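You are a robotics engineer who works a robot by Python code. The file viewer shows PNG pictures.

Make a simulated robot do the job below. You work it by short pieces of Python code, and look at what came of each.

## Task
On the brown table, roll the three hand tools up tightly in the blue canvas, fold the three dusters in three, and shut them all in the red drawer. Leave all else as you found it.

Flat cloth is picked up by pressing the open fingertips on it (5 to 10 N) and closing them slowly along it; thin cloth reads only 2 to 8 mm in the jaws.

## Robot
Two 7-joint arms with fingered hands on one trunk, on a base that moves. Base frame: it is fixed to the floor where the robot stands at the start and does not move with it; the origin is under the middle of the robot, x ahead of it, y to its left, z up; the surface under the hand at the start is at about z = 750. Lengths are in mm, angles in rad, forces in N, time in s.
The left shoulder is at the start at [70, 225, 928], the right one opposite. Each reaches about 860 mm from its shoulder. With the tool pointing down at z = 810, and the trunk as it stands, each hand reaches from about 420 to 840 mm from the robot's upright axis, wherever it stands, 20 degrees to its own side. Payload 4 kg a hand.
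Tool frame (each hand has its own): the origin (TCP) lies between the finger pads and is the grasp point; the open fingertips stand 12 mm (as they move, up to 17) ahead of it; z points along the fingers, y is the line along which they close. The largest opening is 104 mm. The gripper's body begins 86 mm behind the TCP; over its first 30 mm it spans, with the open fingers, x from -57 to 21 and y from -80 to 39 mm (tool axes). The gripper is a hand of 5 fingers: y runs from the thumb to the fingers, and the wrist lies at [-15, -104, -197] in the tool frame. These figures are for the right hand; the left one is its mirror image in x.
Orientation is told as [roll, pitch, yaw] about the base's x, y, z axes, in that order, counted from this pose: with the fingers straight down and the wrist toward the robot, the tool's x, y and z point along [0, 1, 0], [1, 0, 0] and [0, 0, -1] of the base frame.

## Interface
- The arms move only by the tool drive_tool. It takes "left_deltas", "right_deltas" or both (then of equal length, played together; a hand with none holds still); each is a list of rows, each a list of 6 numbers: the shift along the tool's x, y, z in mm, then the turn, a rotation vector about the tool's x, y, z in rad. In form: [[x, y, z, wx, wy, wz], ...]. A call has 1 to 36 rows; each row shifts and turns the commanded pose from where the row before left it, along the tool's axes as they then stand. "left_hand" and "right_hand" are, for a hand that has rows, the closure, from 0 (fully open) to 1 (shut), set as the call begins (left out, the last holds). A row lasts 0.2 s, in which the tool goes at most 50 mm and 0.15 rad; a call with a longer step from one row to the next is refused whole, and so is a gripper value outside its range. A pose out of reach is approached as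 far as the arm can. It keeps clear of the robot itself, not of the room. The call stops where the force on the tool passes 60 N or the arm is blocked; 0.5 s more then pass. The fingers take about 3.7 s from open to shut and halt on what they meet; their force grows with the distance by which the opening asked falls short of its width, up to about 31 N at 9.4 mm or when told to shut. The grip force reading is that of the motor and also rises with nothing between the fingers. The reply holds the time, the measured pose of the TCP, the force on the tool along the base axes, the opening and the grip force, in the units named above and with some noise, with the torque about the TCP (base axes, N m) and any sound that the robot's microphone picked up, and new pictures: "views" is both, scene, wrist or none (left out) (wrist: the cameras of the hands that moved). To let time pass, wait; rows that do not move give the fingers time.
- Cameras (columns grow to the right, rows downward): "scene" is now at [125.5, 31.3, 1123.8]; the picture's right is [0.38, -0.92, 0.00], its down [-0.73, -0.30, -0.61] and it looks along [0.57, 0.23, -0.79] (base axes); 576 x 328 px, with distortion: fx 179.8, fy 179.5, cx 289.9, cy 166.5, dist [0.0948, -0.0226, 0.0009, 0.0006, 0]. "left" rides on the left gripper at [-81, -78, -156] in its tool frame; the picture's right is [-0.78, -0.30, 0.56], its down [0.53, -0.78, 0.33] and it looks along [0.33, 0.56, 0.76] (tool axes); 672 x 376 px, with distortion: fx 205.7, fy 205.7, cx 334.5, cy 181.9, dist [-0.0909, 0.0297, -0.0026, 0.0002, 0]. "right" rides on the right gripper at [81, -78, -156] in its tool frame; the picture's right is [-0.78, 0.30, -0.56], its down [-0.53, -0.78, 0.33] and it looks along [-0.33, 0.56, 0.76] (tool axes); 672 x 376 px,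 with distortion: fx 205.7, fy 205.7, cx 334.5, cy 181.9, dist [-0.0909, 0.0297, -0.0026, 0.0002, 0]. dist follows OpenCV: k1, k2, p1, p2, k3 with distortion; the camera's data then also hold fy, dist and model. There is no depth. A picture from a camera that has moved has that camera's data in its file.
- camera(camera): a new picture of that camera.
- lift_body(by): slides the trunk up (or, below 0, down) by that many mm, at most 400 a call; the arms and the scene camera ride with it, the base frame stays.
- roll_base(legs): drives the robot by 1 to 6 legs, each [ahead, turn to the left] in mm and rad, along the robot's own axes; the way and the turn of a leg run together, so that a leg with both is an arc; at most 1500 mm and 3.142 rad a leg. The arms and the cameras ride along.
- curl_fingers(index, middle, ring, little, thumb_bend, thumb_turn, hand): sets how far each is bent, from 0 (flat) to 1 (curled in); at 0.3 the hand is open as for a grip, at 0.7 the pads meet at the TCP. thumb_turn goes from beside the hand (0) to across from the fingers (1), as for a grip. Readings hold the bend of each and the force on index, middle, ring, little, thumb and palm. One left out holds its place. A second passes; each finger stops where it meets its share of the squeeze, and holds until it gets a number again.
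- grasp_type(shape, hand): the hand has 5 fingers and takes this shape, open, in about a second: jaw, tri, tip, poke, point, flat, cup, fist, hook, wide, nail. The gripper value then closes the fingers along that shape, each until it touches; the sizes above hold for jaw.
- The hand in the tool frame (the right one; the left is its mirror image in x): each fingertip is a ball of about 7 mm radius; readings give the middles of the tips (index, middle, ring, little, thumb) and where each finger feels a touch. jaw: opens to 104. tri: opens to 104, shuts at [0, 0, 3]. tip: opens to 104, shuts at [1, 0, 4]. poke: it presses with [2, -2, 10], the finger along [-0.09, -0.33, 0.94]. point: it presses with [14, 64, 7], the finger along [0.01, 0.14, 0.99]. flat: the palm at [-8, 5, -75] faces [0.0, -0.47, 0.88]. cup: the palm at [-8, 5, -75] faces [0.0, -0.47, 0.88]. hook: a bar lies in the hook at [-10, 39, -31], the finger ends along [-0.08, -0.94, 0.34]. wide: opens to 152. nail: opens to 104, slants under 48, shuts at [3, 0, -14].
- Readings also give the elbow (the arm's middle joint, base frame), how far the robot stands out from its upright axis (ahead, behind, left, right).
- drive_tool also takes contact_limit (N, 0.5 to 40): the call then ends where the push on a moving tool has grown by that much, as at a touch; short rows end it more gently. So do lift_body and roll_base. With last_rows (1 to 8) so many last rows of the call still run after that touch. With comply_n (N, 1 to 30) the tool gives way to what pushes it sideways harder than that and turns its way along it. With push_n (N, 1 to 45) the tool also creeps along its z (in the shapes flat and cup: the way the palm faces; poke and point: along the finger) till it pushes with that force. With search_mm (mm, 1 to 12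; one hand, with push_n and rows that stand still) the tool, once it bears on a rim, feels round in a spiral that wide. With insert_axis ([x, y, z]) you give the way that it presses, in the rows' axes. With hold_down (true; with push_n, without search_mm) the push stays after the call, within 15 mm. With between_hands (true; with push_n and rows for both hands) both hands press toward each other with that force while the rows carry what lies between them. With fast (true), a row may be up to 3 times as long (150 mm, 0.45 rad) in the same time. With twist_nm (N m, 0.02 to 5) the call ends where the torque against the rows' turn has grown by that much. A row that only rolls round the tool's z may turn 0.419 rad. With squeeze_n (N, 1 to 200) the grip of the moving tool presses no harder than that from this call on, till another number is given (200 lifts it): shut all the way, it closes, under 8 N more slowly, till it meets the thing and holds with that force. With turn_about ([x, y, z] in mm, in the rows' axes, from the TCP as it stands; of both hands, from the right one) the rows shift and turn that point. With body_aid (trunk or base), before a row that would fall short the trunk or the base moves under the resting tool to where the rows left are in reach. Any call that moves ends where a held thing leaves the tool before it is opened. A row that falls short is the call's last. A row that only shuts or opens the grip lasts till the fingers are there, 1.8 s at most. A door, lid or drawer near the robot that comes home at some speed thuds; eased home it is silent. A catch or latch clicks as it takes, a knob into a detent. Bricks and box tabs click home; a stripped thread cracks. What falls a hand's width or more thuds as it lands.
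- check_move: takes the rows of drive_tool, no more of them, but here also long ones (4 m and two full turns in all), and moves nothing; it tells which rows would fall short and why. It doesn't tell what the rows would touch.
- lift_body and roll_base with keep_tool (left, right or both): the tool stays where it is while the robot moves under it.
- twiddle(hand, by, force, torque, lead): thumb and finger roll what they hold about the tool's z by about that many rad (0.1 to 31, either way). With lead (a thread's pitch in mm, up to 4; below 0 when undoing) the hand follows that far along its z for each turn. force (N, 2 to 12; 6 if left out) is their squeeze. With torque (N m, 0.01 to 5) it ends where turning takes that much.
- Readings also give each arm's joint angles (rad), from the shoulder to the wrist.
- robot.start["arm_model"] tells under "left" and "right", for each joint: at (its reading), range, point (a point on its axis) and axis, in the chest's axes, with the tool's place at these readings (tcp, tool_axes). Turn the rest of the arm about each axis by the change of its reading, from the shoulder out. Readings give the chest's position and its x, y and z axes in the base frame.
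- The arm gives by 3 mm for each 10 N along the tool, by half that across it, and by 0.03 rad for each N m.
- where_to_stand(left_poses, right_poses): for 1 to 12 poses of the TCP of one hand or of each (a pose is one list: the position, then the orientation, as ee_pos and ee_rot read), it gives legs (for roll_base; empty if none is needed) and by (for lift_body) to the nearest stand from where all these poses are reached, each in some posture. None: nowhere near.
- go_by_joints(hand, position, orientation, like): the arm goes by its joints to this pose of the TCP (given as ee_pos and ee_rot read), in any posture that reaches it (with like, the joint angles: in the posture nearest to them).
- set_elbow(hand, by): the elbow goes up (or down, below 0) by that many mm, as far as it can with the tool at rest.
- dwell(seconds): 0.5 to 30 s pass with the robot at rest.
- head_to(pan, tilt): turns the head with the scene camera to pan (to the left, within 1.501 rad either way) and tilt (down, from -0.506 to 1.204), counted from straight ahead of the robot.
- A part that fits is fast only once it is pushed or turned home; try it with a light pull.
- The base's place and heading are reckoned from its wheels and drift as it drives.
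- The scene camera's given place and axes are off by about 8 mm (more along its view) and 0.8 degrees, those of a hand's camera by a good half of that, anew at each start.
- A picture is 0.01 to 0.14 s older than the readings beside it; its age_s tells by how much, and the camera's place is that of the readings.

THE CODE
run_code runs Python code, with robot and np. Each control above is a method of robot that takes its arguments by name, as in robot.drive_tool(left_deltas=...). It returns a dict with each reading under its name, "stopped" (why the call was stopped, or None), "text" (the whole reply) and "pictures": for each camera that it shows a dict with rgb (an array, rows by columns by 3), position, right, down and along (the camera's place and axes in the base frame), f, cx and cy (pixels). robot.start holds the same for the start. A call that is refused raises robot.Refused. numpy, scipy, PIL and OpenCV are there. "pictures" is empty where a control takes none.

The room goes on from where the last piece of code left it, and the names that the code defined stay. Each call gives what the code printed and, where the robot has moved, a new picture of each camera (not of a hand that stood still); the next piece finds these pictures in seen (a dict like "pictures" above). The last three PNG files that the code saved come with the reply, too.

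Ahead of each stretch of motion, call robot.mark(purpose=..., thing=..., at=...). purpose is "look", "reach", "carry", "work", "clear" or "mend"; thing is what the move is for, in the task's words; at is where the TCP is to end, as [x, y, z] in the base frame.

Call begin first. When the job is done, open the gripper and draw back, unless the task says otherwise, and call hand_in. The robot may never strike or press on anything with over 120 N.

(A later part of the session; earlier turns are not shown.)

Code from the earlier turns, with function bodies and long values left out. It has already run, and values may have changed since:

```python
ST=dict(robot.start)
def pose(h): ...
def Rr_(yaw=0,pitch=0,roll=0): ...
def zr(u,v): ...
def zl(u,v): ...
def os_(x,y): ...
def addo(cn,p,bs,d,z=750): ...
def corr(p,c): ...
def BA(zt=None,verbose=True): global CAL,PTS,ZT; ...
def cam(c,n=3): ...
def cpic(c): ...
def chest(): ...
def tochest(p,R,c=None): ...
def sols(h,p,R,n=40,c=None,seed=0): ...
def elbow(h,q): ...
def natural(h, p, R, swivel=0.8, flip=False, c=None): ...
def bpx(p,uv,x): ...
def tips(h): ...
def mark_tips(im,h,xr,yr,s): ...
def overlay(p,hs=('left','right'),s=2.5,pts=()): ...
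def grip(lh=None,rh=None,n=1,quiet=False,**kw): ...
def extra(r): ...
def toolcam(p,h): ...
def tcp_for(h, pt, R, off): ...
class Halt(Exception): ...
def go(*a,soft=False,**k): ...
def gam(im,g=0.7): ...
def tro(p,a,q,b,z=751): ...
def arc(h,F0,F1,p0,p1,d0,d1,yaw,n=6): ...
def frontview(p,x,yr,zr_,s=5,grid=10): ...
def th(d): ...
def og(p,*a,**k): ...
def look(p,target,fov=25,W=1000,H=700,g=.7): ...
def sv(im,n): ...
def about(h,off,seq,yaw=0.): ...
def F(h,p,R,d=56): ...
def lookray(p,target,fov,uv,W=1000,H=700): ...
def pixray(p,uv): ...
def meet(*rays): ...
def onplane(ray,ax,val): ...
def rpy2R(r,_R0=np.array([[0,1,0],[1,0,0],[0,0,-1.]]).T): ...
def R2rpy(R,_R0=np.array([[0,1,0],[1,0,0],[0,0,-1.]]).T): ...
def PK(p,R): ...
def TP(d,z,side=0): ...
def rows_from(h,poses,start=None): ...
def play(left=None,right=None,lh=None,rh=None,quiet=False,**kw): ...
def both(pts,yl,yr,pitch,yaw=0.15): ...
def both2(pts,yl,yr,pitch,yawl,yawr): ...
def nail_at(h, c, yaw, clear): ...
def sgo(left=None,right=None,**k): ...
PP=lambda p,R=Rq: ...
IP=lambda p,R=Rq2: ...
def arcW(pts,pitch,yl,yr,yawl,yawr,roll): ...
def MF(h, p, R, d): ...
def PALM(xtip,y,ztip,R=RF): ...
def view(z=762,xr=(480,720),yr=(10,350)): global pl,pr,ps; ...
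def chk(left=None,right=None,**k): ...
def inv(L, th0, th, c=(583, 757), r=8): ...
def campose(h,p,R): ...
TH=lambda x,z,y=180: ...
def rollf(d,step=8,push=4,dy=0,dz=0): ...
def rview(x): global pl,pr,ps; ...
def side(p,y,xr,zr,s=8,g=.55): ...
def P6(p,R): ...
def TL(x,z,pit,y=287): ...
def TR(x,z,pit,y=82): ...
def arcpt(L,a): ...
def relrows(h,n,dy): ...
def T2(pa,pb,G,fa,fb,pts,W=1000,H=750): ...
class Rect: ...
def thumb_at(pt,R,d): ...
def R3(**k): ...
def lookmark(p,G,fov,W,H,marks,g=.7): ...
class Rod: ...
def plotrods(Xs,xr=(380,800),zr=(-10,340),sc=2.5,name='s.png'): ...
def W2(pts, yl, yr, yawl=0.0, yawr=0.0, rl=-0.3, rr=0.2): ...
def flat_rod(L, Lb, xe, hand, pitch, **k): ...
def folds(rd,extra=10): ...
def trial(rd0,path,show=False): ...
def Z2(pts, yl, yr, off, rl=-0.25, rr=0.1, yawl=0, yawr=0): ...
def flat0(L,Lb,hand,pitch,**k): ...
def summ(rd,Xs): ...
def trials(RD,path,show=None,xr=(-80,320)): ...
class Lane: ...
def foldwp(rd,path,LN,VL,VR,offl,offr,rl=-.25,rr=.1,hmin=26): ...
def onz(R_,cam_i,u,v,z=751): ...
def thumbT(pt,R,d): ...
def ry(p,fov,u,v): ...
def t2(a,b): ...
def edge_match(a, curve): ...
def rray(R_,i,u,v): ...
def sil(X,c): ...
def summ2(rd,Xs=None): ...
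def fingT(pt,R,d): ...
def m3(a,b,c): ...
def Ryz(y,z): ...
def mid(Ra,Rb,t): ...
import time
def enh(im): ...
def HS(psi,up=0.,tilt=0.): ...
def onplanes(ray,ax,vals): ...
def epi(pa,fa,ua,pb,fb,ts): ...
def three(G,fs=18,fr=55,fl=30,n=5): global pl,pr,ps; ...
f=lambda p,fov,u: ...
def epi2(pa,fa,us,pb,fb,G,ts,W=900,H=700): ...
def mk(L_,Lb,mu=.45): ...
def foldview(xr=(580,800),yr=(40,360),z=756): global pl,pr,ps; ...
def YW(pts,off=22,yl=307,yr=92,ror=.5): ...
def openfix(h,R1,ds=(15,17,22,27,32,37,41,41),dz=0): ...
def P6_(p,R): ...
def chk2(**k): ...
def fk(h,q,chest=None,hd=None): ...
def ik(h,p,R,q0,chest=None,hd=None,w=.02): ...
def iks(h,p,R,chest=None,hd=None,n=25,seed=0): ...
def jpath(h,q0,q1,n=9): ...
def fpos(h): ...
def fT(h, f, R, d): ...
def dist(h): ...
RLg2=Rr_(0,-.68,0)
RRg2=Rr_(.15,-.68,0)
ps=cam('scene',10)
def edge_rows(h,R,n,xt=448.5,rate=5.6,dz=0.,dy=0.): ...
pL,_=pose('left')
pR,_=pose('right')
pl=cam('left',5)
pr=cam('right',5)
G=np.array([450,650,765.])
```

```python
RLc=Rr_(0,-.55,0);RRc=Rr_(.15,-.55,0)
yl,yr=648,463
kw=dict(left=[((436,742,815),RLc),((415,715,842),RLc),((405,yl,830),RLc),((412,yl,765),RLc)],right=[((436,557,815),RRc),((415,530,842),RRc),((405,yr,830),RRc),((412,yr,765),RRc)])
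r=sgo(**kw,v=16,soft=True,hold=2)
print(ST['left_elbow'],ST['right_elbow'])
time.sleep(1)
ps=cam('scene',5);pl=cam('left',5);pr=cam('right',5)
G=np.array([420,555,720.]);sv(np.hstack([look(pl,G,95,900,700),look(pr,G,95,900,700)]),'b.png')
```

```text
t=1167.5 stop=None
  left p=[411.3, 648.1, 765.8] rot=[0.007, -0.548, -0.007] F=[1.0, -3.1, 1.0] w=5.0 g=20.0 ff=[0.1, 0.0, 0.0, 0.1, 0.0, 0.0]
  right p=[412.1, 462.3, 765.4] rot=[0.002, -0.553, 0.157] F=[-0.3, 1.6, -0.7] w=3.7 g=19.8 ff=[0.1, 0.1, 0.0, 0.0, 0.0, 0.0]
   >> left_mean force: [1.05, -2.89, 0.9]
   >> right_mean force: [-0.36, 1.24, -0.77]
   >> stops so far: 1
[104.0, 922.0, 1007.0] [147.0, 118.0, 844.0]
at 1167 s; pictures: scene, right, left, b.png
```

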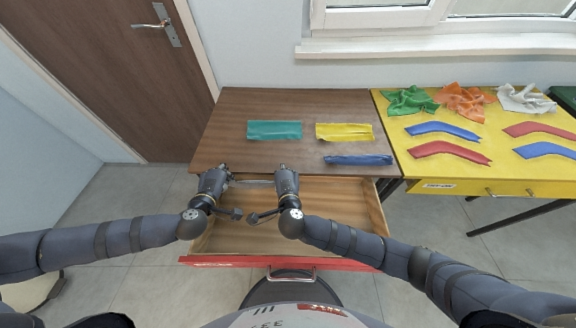

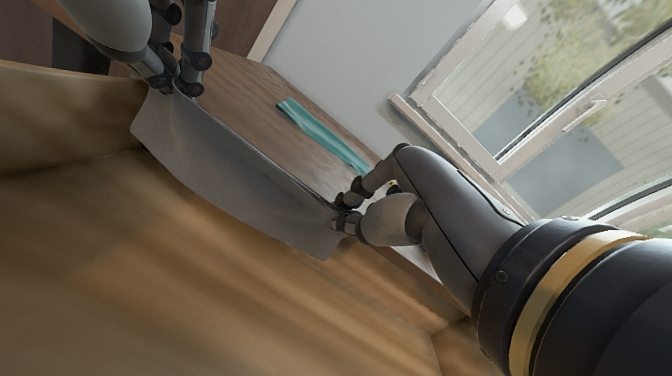

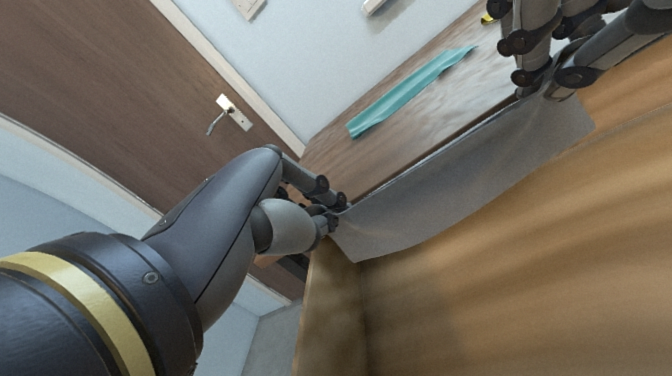

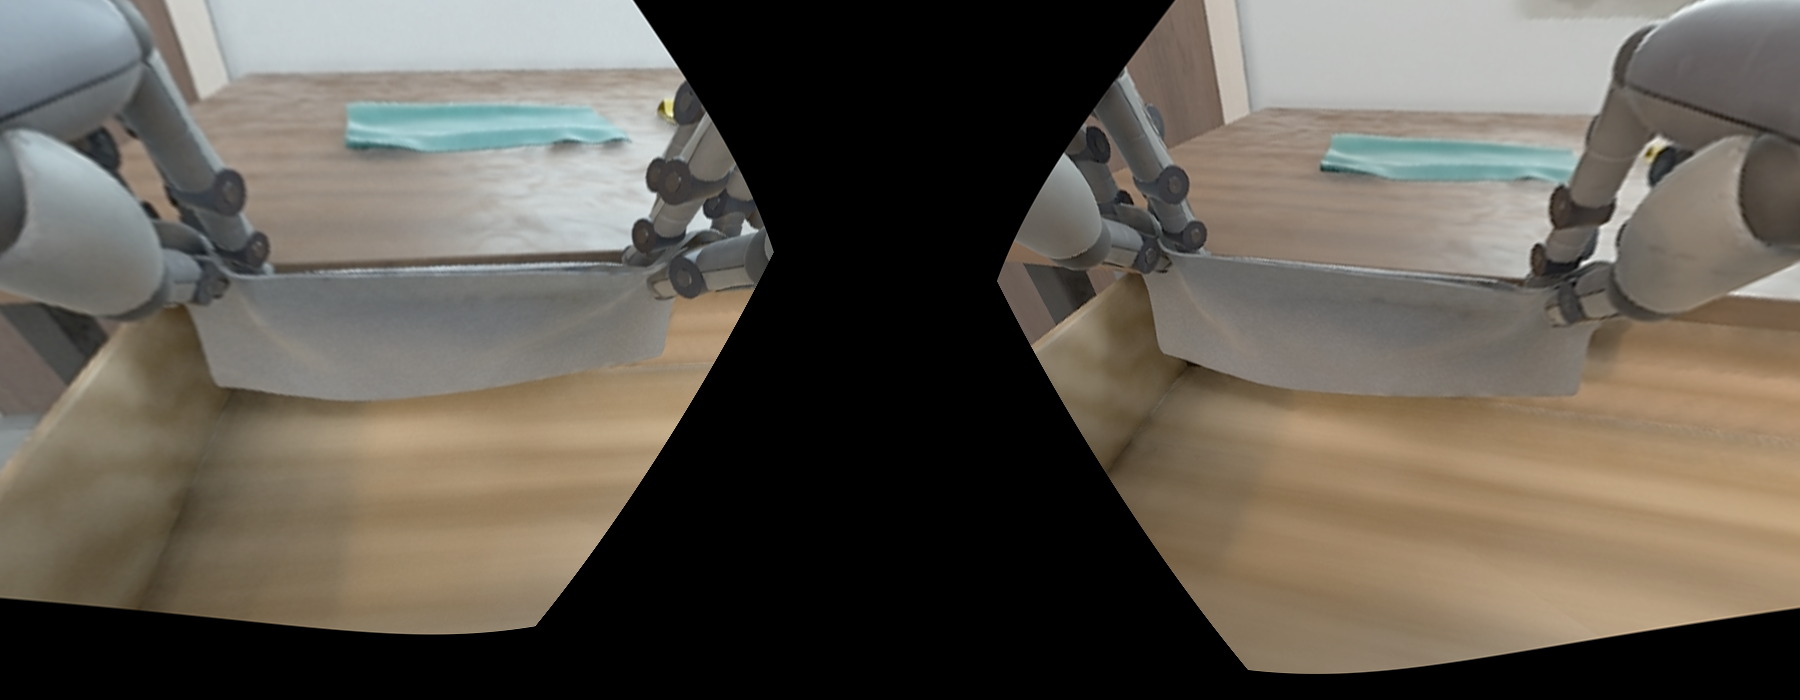

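```python
o=T2(pl,pr,G,95,95,{'BL':((215,385),(263,353)),'BR':((662,356),(677,395))},900,700)
sv(epi2(pl,95,[(370,400),(520,378)],pr,95,G,[680,685,690,695,700,705,710]),'a.png')
def cl(p,R):  # clearance of wrist parts from the drawer's front top corner
    out=[]
    for q,rad in(((0,-60,-100),25),((0,-85,-150),40),((0,-104,-197),50),((0,-78,-156),25)):
        X=np.array(p)+R@np.array(q,float);dx=max(0,X[0]-186);dz=max(0,X[2]-730);out.append(round(float(np.hypot(dx,dz)-rad)))
    return out
for x,z,pt in((440,700,-.6),(435,675,-.5),(420,655,-.4),(405,642,-.3),(392,640,-.12),(275,642,.1),(275,642,0),(275,642,.2)): print(x,z,pt,cl((x,0,z),Rr_(0,pt,0)))
```

```text
BL [452.  698.7 671.8] [0.3, 0.3]
BR [437.5 426.  691.3] [0.6, 0.6]
(370, 400) [array([425., 601., 680.]), array([416., 599., 690.]), array([407., 597., 700.]), array([398., 595., 710.])]
(520, 378) [array([436., 511., 680.]), array([426., 515., 690.]), array([417., 518., 700.]), array([407., 521., 710.])]
440 700 -0.6 [124, 69, 43, 90]
435 675 -0.5 [123, 69, 43, 90]
420 655 -0.4 [115, 62, 40, 83]
405 642 -0.3 [107, 58, 43, 80]
392 640 -0.12 [109, 75, 72, 98]
275 642 0.1 [18, 32, 69, 55]
275 642 0 [6, 22, 59, 44]
275 642 0.2 [30, 44, 78, 66]
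at 1167 s; pictures: a.png
```

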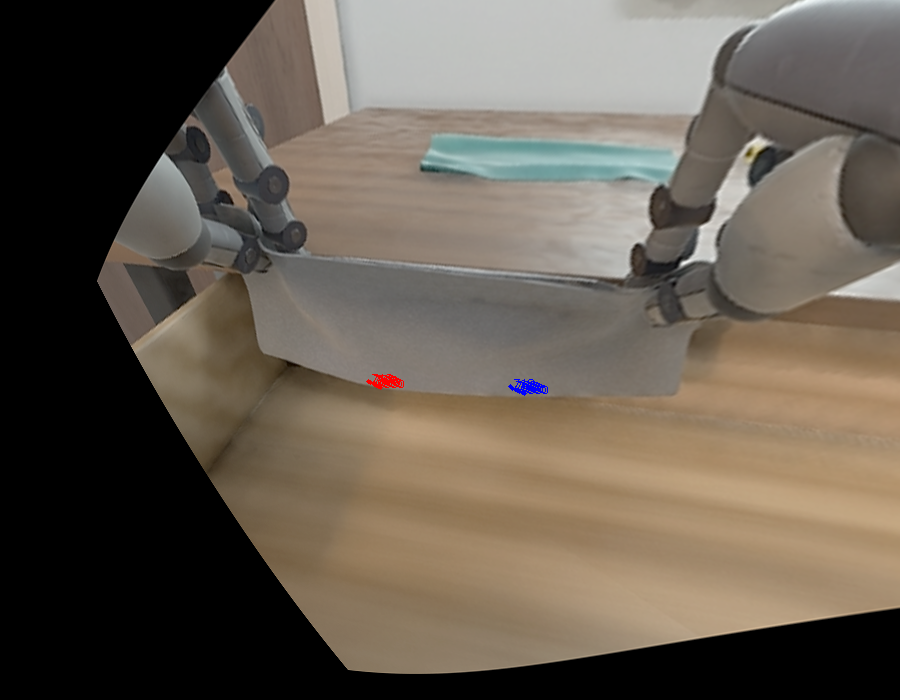

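```python
def DW(pts,yl,yr,yawl=0.,yawr=.15,rl=0,rr=0): return dict(left=[((x,yl,z),Rr_(yawl,p,rl)) for x,z,p in pts],right=[((x,yr,z),Rr_(yawr,p,rr)) for x,z,p in pts])
kw=DW([(423,735,-.55),(423,703,-.55),(408,685,-.5),(386,662,-.42)],648,464)
print(chk2(**DW([(423,735,-.55),(423,703,-.55),(408,685,-.5),(386,662,-.42),(370,638,-.3)],648,464)))
r=sgo(**kw,v=10,soft=True)
print(ST['left_elbow'],ST['right_elbow'])
ps=cam('scene',5);pl=cam('left',5);pr=cam('right',5)
G=np.array([410,555,630.]);sv(np.hstack([look(pl,G,95,900,600),look(pr,G,95,900,600)]),'b.png')
sv(enh(og(ps,(300,510),(380,730),623,3,20)),'a.png')
```

```text
6 every row is in reach
t=1170.9 stop=None
  left p=[386.7, 647.7, 662.3] rot=[-0.005, -0.424, 0.003] F=[0.8, -4.1, -0.4] w=4.3 g=20.4 ff=[0.0, 0.0, 0.0, 0.0, 0.0, 0.0]
  right p=[385.4, 464.5, 662.7] rot=[-0.003, -0.419, 0.145] F=[-0.4, 3.0, 0.0] w=3.4 g=19.9 ff=[0.0, 0.0, 0.1, 0.0, 0.0, 0.1]
   >> stops so far: 1
[109.0, 901.0, 972.0] [125.0, 129.0, 833.0]
at 1171 s; pictures: scene, right, left, b.png, a.png
```

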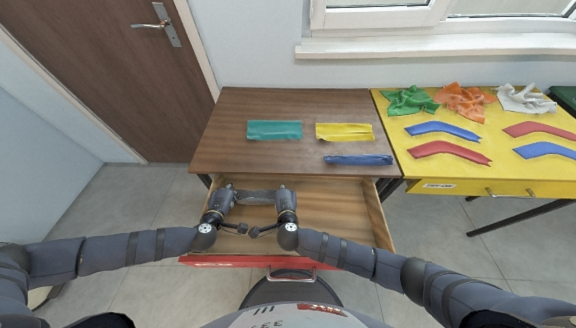

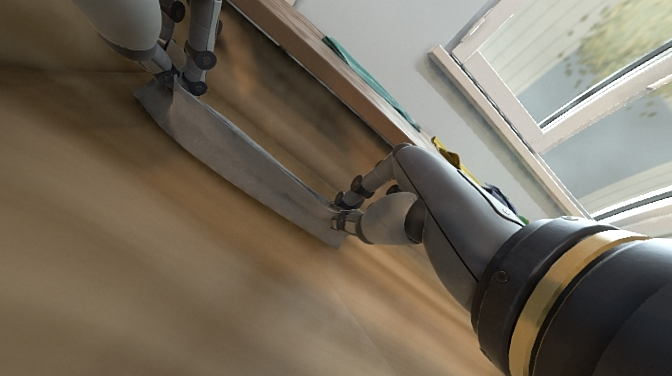

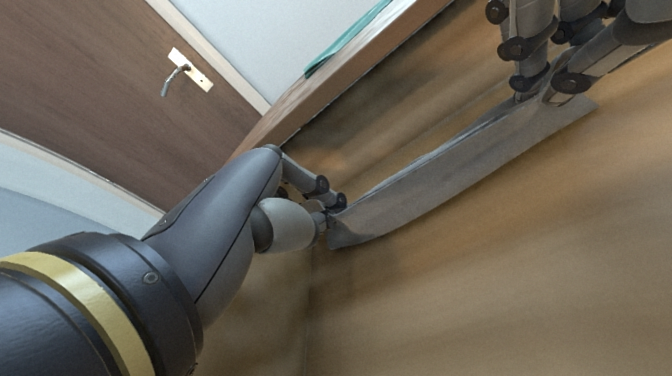

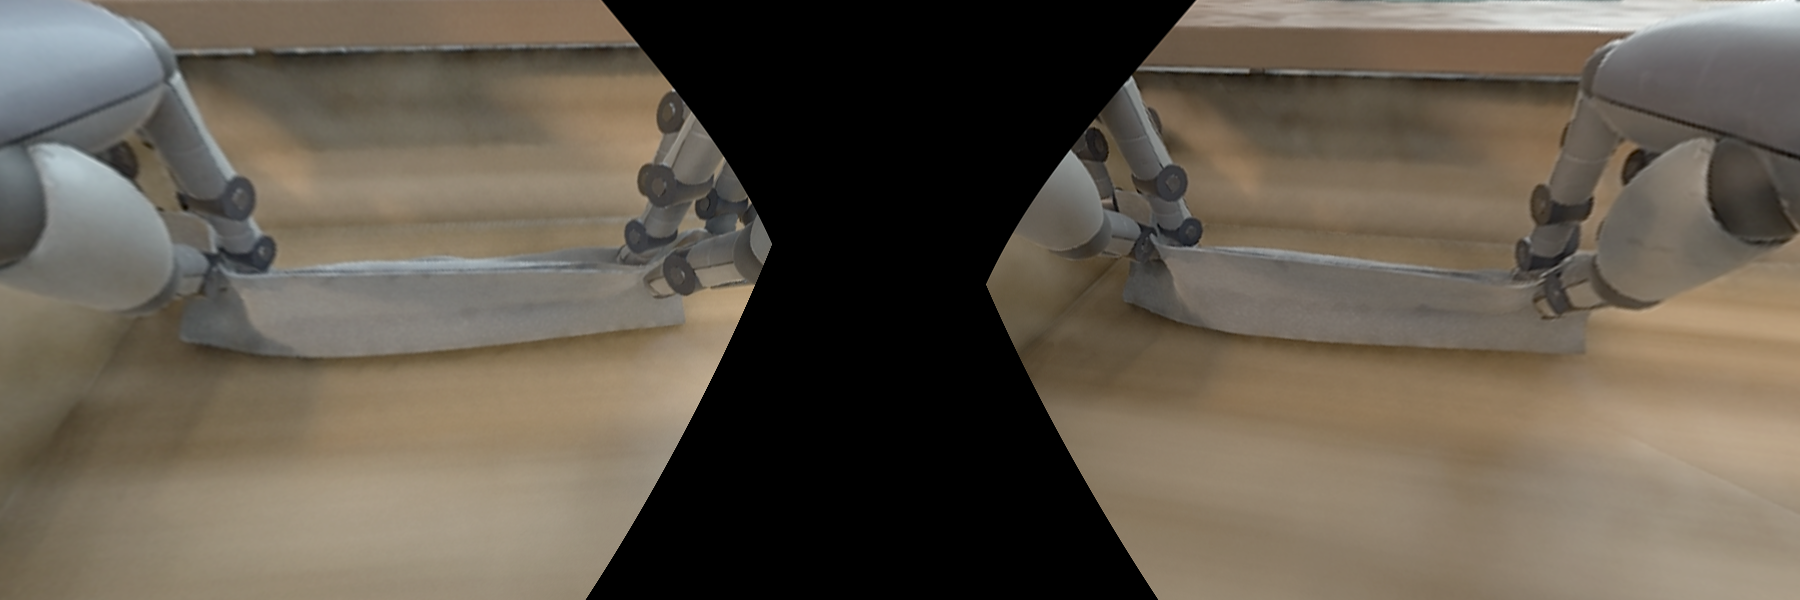

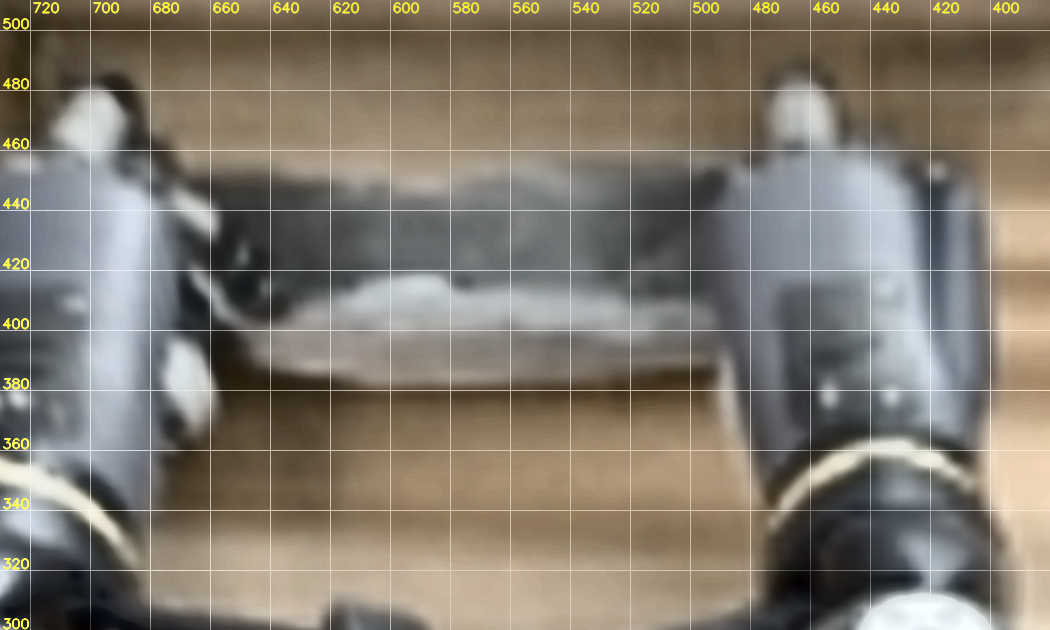

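```python
r=sgo(**DW([(374,650,-.38),(365,639,-.33)],646,466),v=7,soft=True)
print(tips('left').round(),tips('right').round())
ps=cam('scene',5);pl=cam('left',5);pr=cam('right',5)
G=np.array([400,555,630.]);sv(np.hstack([look(pl,G,95,900,600),look(pr,G,95,900,600)]),'b.png')
sv(enh(og(ps,(300,510),(380,730),626,3,20)),'a.png')
```

```text
t=1172.8 stop=None
  left p=[364.7, 645.9, 638.5] rot=[-0.002, -0.33, -0.004] F=[0.6, -2.0, 0.1] w=4.3 g=19.9 ff=[0.0, 0.0, 0.1, 0.0, 0.1, 0.0]
  right p=[365.6, 466.0, 639.6] rot=[0.0, -0.326, 0.154] F=[-1.2, 2.5, -0.1] w=3.4 g=19.8 ff=[0.0, 0.0, 0.0, 0.0, 0.0, 0.0]
   >> stops so far: 1
[[371. 634. 635.]
 [392. 657. 645.]
 [375. 672. 642.]
 [373. 689. 655.]
 [374. 651. 642.]] [[375. 475. 637.]
 [392. 459. 646.]
 [377. 441. 643.]
 [380. 425. 656.]
 [365. 466. 636.]]
at 1173 s; pictures: scene, right, left, b.png, a.png
```

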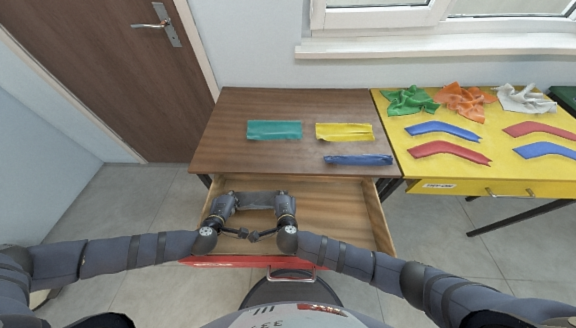

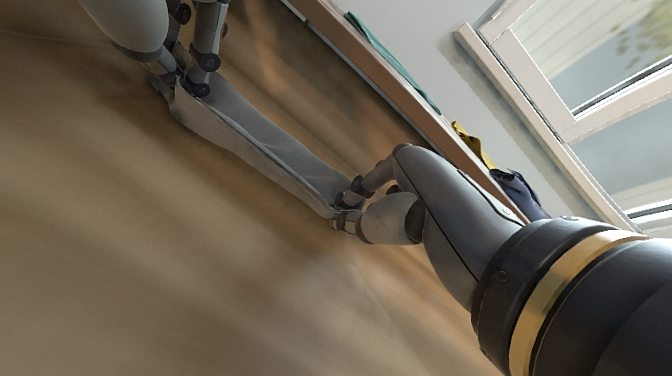

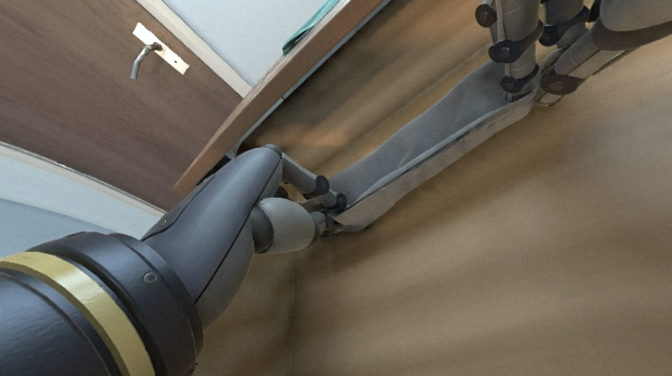

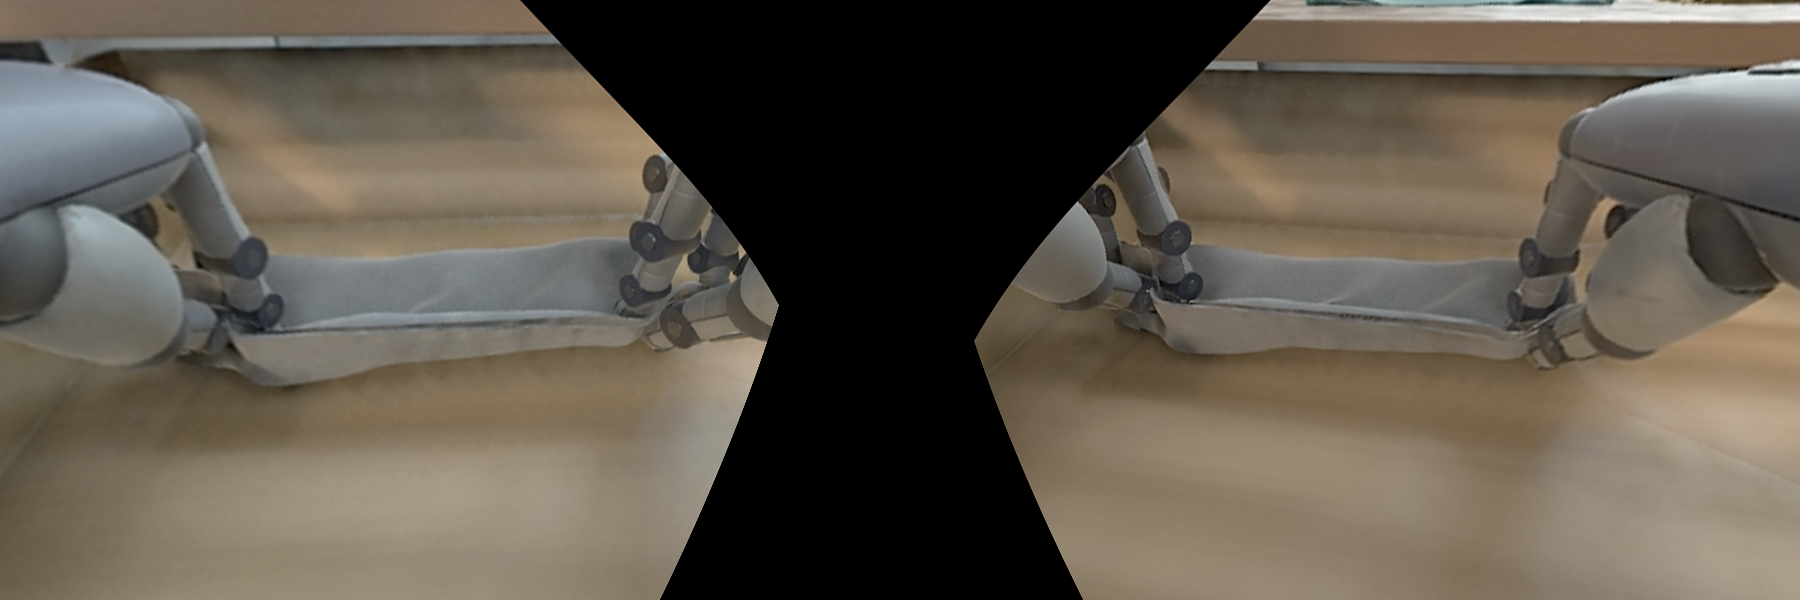

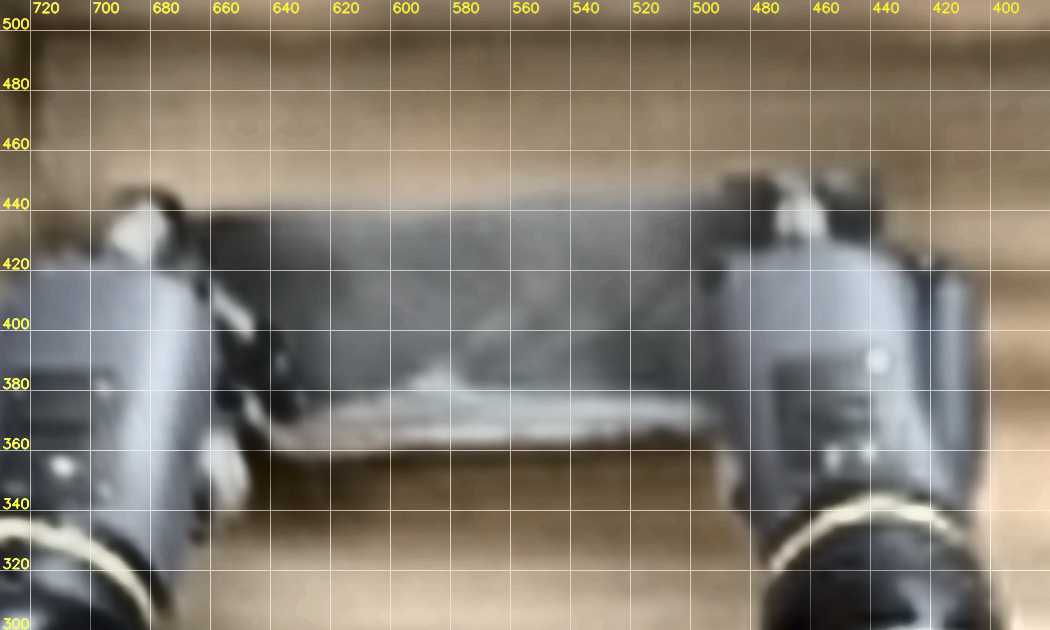

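```python
robot.mark(purpose='clear',thing='grey duster',at=[348,646,640])
ds=(17,22,27,33,38,44,49,55,55,55)
r=play(left=openfix('left',Rr_(0,-.1,0),ds,dz=0),right=openfix('right',Rr_(.15,-.1,0),ds,dz=-1),lh=.62,rh=.62)
print(tips('left').round(),tips('right').round())
ps=cam('scene',5);pl=cam('left',5);pr=cam('right',5)
G=np.array([380,555,630.]);sv(np.hstack([look(pl,G,95,900,600),look(pr,G,95,900,600)]),'b.png')
sv(np.hstack([enh(og(p,(300,510),(400,710),625,3,20)) for p in(pl,pr)]),'a.png')
```

```text
t=1175.0 stop=None
  left p=[345.1, 647.4, 638.1] rot=[0.004, -0.094, 0.0] F=[1.8, 0.8, 0.6] w=40.0 g=0.1 ff=[0.0, 0.0, 0.1, 0.0, 0.1, 0.1]
  right p=[346.6, 462.7, 637.0] rot=[0.002, -0.098, 0.15] F=[-0.6, -1.4, -1.6] w=39.7 g=0.1 ff=[0.1, 0.0, 0.1, 0.0, 0.1, 0.0]
   >> stops so far: 1
[[372. 641. 637.]
 [372. 658. 637.]
 [372. 675. 640.]
 [372. 691. 653.]
 [317. 646. 632.]] [[372. 473. 636.]
 [375. 456. 636.]
 [378. 440. 640.]
 [380. 425. 651.]
 [320. 459. 631.]]
at 1175 s; pictures: scene, right, left, b.png, a.png
```

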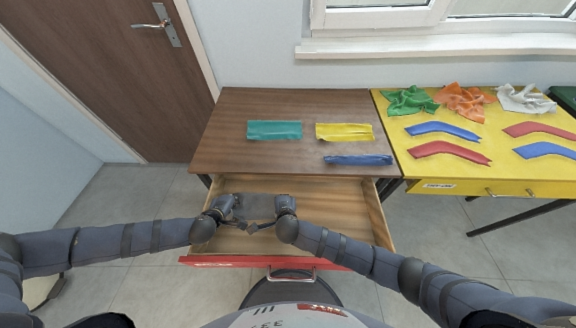

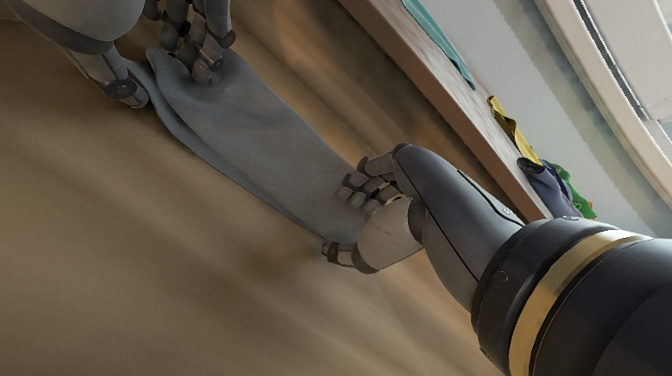

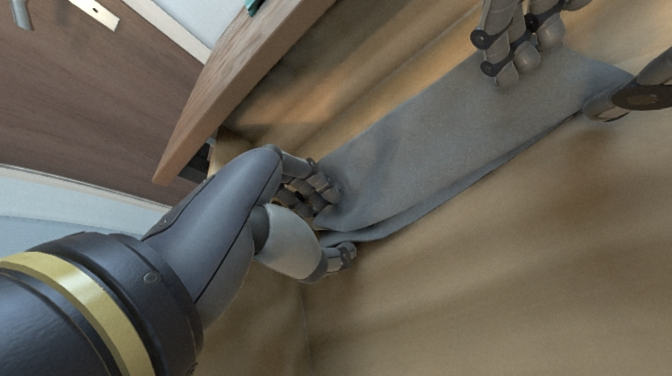

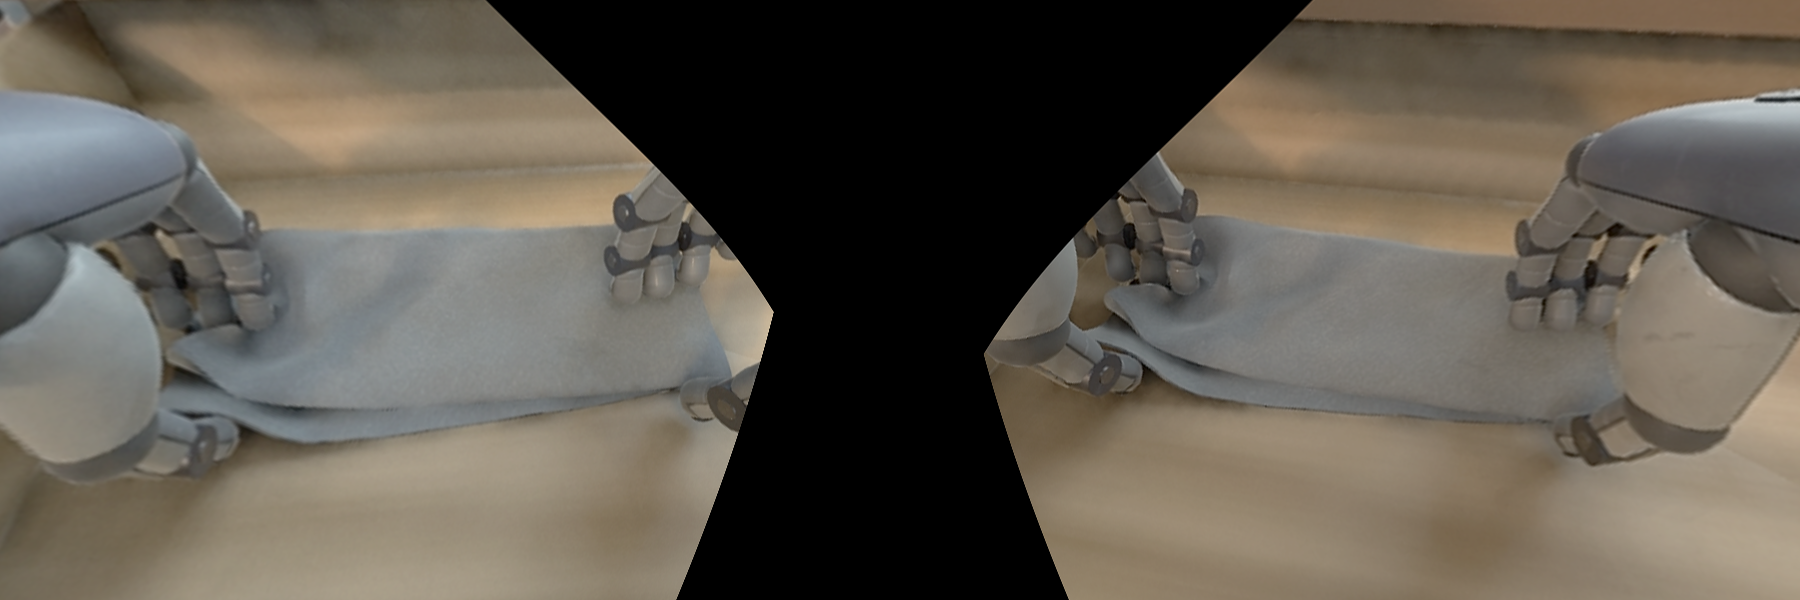

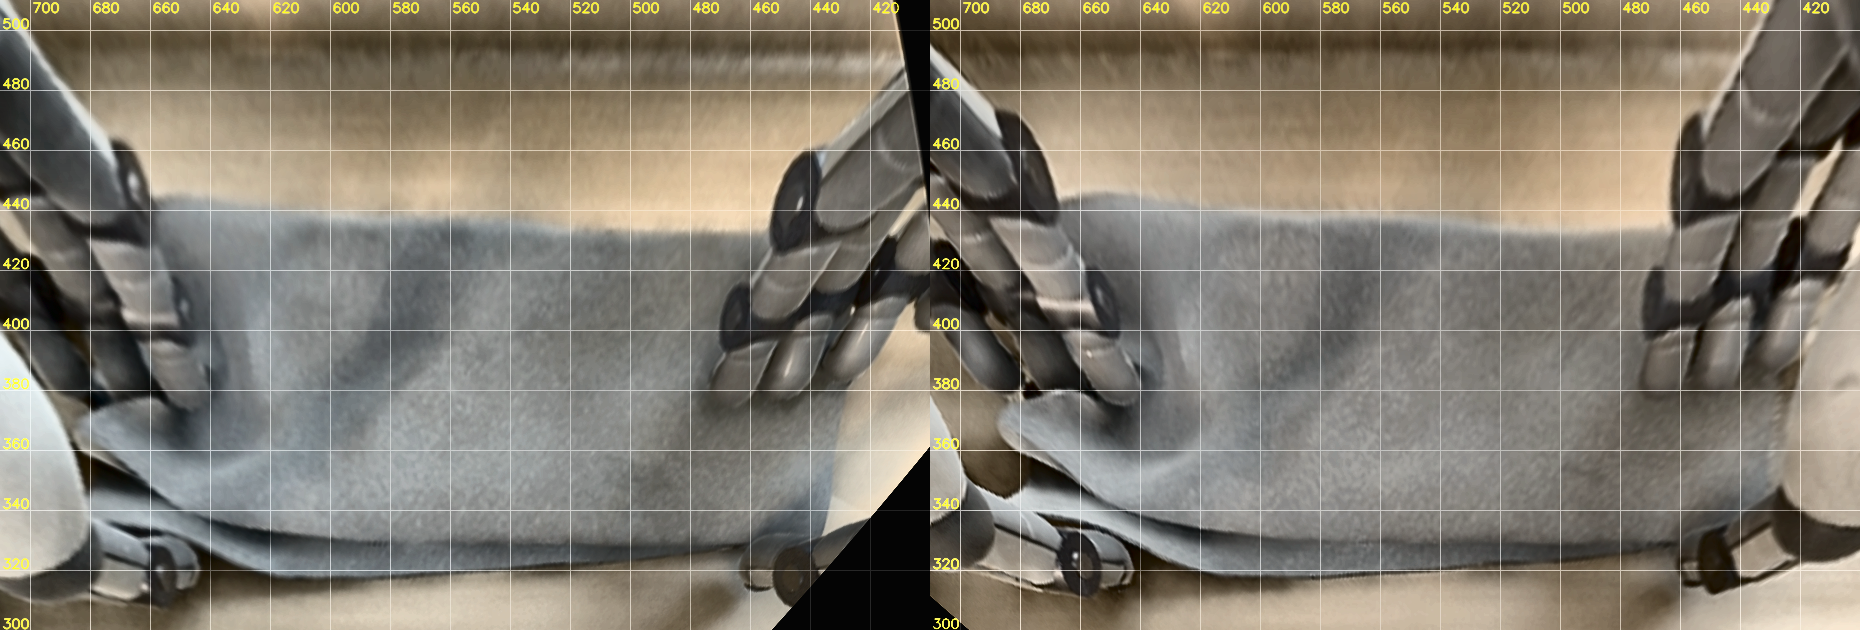

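```python
robot.mark(purpose='work',thing='grey duster',at=[388,646,632])
RLp_=Rr_(0,.05,0);RRp_=Rr_(.15,.05,0);dL,dR=dist('left'),dist('right')
def FW(pts,yl,yr,RL,RR): return dict(left=[(fT('left',(x,yl,z),RL,dist('left')),RL) for x,z in pts],right=[(fT('right',(x,yr,z),RR,dist('right')),RR) for x,z in pts])
r=sgo(**FW([(366,646),(360,642),(360,631.5)],648,465,RLp_,RRp_),v=6,wv=.05,hold=3)
r=go(left=[(pose('left')[0]+[0,0,-2.5],RLp_)],right=[(pose('right')[0]+[0,0,-2.5],RRp_)],v=2,hold=3)
print(tips('left').round(1),tips('right').round(1))
```

```text
t=1177.8 stop=None
  left p=[332.4, 644.9, 636.7] rot=[-0.004, 0.044, 0.002] F=[0.4, 0.2, -0.6] w=40.0 g=0.1 ff=[0.0, 0.0, 0.0, 0.0, 0.0, 0.0]
  right p=[332.6, 463.6, 637.4] rot=[0.0, 0.049, 0.152] F=[-0.1, 0.2, -0.5] w=39.7 g=0.0 ff=[0.1, 0.0, 0.0, 0.0, 0.0, 0.0]
   >> left_mean force: [0.32, 0.42, -0.43]
   >> right_mean force: [-0.07, 0.15, -0.46]
   >> stops so far: 1
t=1178.9 stop=None
  left p=[332.7, 645.2, 634.4] rot=[0.005, 0.052, 0.002] F=[0.7, -0.1, 1.1] w=40.0 g=0.1 ff=[0.0, 0.1, 0.1, 0.0, 0.0, 0.0]
  right p=[332.7, 463.2, 634.8] rot=[0.0, 0.049, 0.15] F=[0.2, 0.0, 0.2] w=39.7 g=0.1 ff=[0.0, 0.0, 0.0, 0.0, 0.0, 0.1]
   >> left_mean force: [0.6, -0.09, 1.1]
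   >> right_mean force: [0.22, 0.05, 0.22]
   >> stops so far: 1
[[359.1 639.2 629.4]
 [359.2 656.1 629.1]
 [359.4 672.4 632.8]
 [361.8 688.7 645.6]
 [304.2 644.1 632.3]] [[357.9 473.6 629.6]
 [360.4 456.2 629.6]
 [363.9 440.2 633.7]
 [368.4 426.1 645.1]
 [305.  459.3 633. ]]
at 1179 s; pictures: scene, right, left
```

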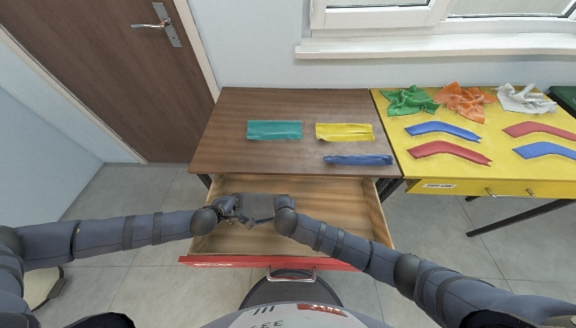

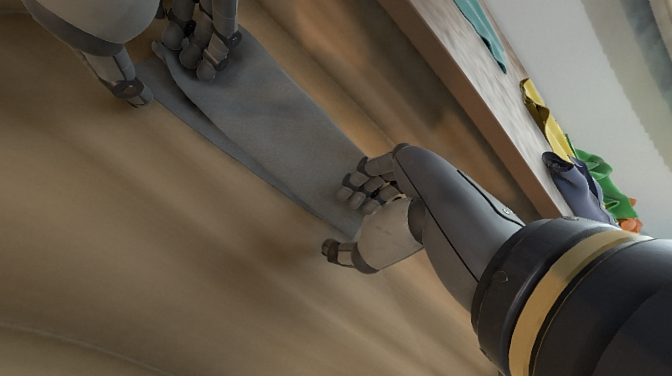

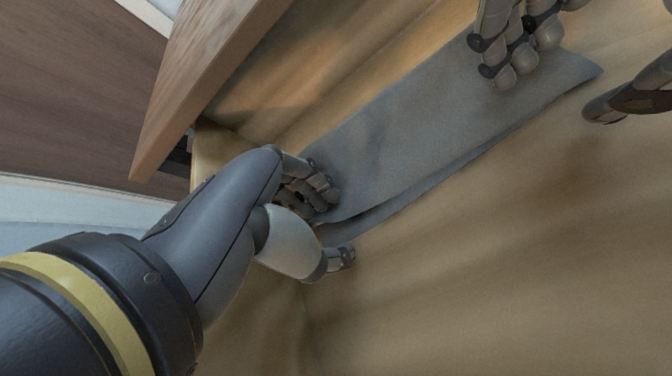

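```python
pL,_=pose('left');pR,_=pose('right')
r=go(left=[(pL+[0,0,-.5],RLp_),(pL+[26,0,-.5],RLp_)],right=[(pR+[0,0,-1.1],RRp_),(pR+[28,0,-1.1],RRp_)],v=5,hold=1,blend=False)
ps=cam('scene',5);pl=cam('left',5);pr=cam('right',5)
sv(np.hstack([enh(og(p,(300,510),(400,710),625,3,20)) for p in(pl,pr)]),'a.png')
G=np.array([400,555,630.]);sv(np.hstack([look(pl,G,95,900,600),look(pr,G,95,900,600)]),'b.png')
```

```text
t=1181.2 stop=None
  left p=[358.8, 645.5, 634.4] rot=[-0.003, 0.051, 0.002] F=[0.6, -1.0, 1.2] w=39.7 g=0.1 ff=[0.0, 0.0, 0.0, 0.0, 0.1, 0.0]
  right p=[360.9, 462.8, 633.6] rot=[0.0, 0.049, 0.141] F=[-3.1, -2.4, 0.4] w=39.4 g=0.0 ff=[0.0, 0.0, 0.0, 0.1, 0.0, 0.0]
   >> stops so far: 1
at 1181 s; pictures: scene, right, left, a.png, b.png
```

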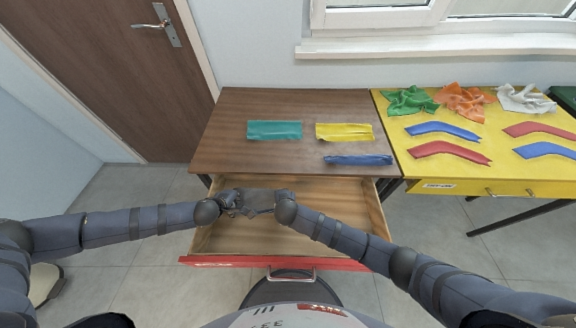

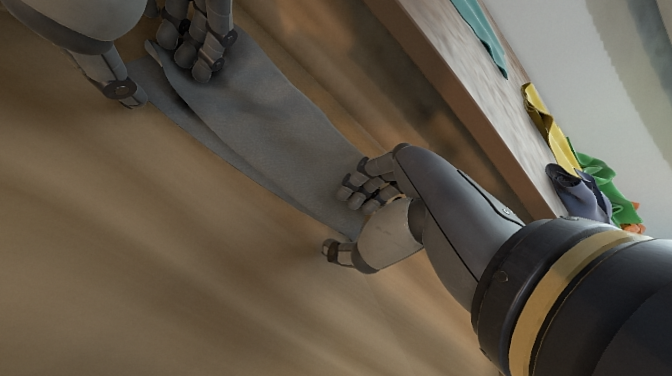

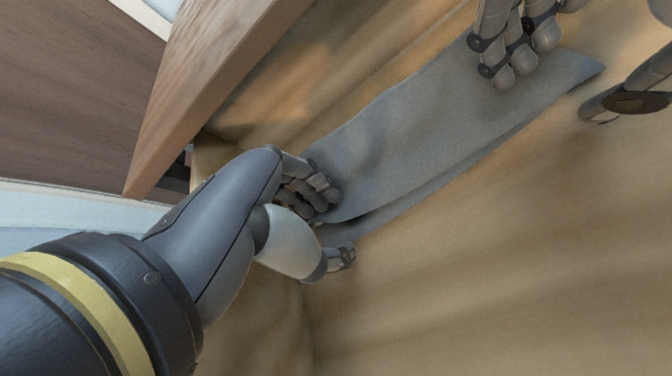

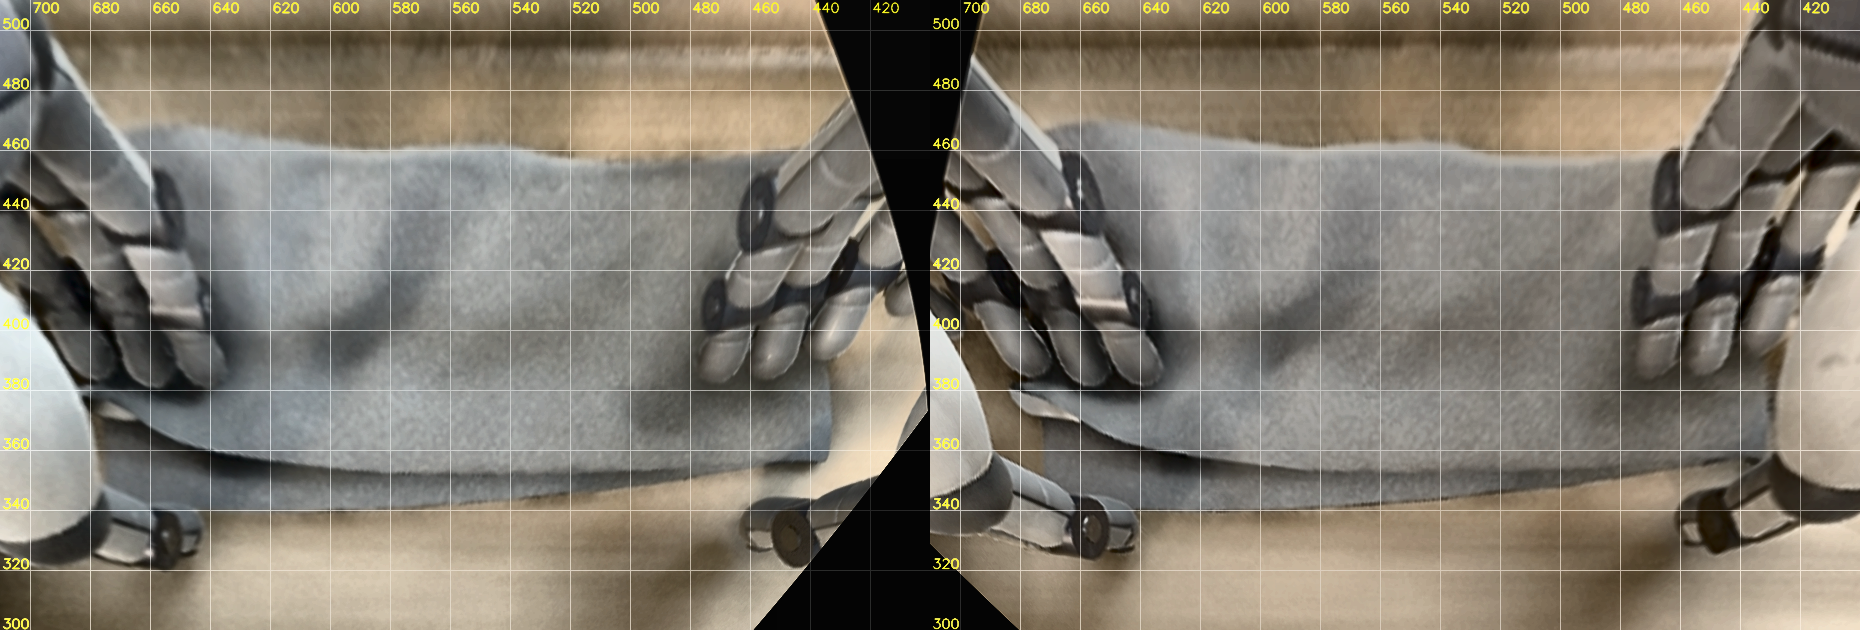

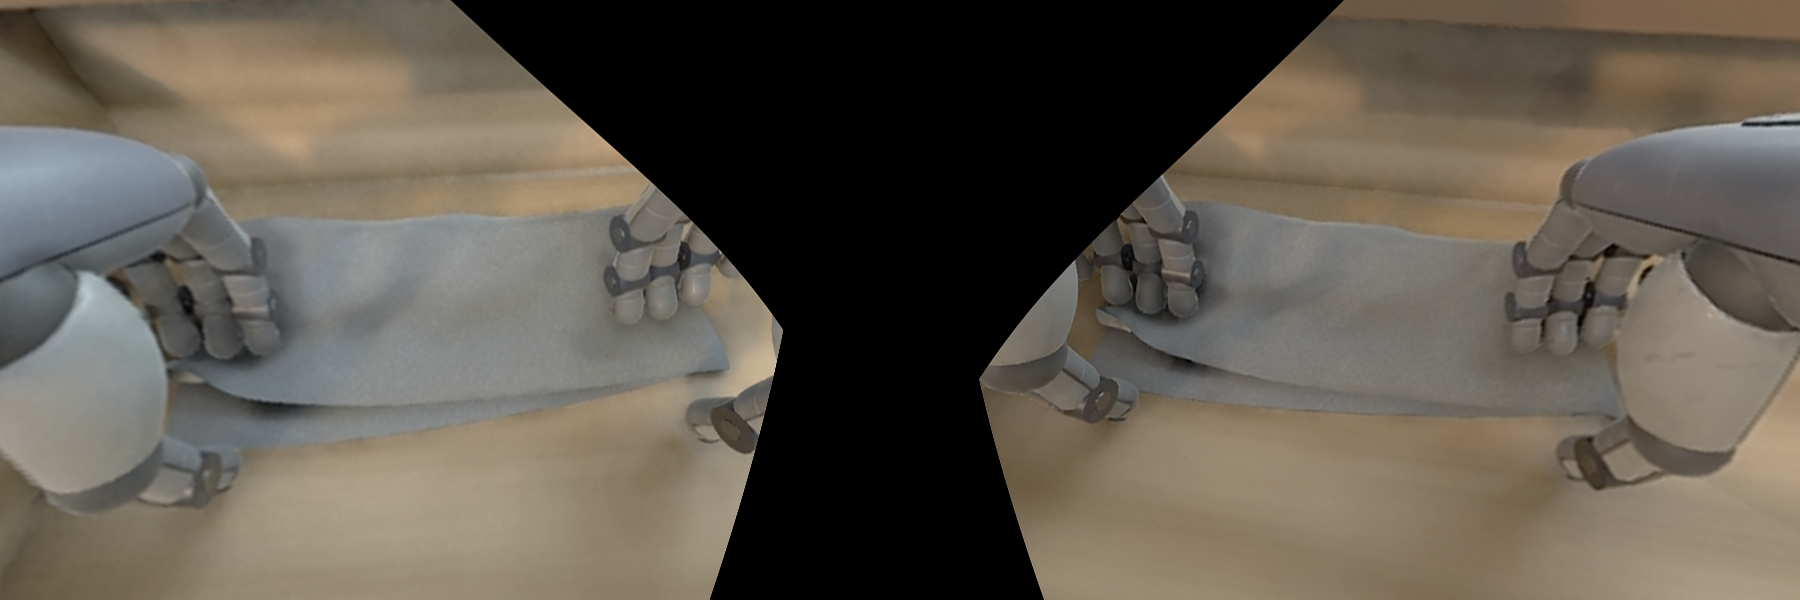

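```python
pL,_=pose('left');pR,_=pose('right')
r=go(left=[(pL+[28,0,-.3],RLp_)],right=[(pR+[29,0,0],RRp_)],v=5,hold=1)
robot.mark(purpose='clear',thing='grey duster',at=[370,645,800])
pL,_=pose('left');pR,_=pose('right')
r=sgo(left=[(pL+[-1,0,22],RLp_),((365,645,720),Rr_(0,-.05,0)),((385,620,810),Rr_(0,-.2,0))],right=[(pR+[-1,0,22],RRp_),((365,455,720),Rr_(.15,-.05,0)),((385,410,810),Rr_(.1,-.2,0))],v=25,soft=True)
ps=cam('scene',5);pl=cam('left',5);pr=cam('right',5)
sv(np.hstack([enh(og(p,(300,510),(400,710),625,3,20)) for p in(pl,pr)]),'a.png')
sv(np.hstack([og(p,(580,780),(350,670),755,3,20) for p in(ps,pr)]),'b.png')
```

```text
t=1183.1 stop=None
  left p=[386.8, 645.4, 634.0] rot=[-0.003, 0.051, 0.002] F=[-0.9, 0.7, 2.1] w=40.0 g=0.0 ff=[0.0, 0.0, 0.1, 0.0, 0.0, 0.0]
  right p=[389.4, 463.1, 633.8] rot=[0.0, 0.049, 0.15] F=[-0.7, -2.8, 0.0] w=40.0 g=0.1 ff=[0.0, 0.1, 0.1, 0.0, 0.1, 0.0]
   >> stops so far: 1
t=1185.6 stop=None
  left p=[384.5, 618.9, 809.3] rot=[0.005, -0.203, -0.002] F=[0.7, 1.1, 0.0] w=40.3 g=0.1 ff=[0.1, 0.0, 0.0, 0.0, 0.0, 0.0]
  right p=[386.1, 409.9, 810.0] rot=[0.002, -0.197, 0.101] F=[-2.4, -1.6, -1.0] w=40.0 g=0.0 ff=[0.0, 0.1, 0.0, 0.0, 0.1, 0.0]
   >> stops so far: 1
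at 1186 s; pictures: scene, right, left, a.png, b.png
```

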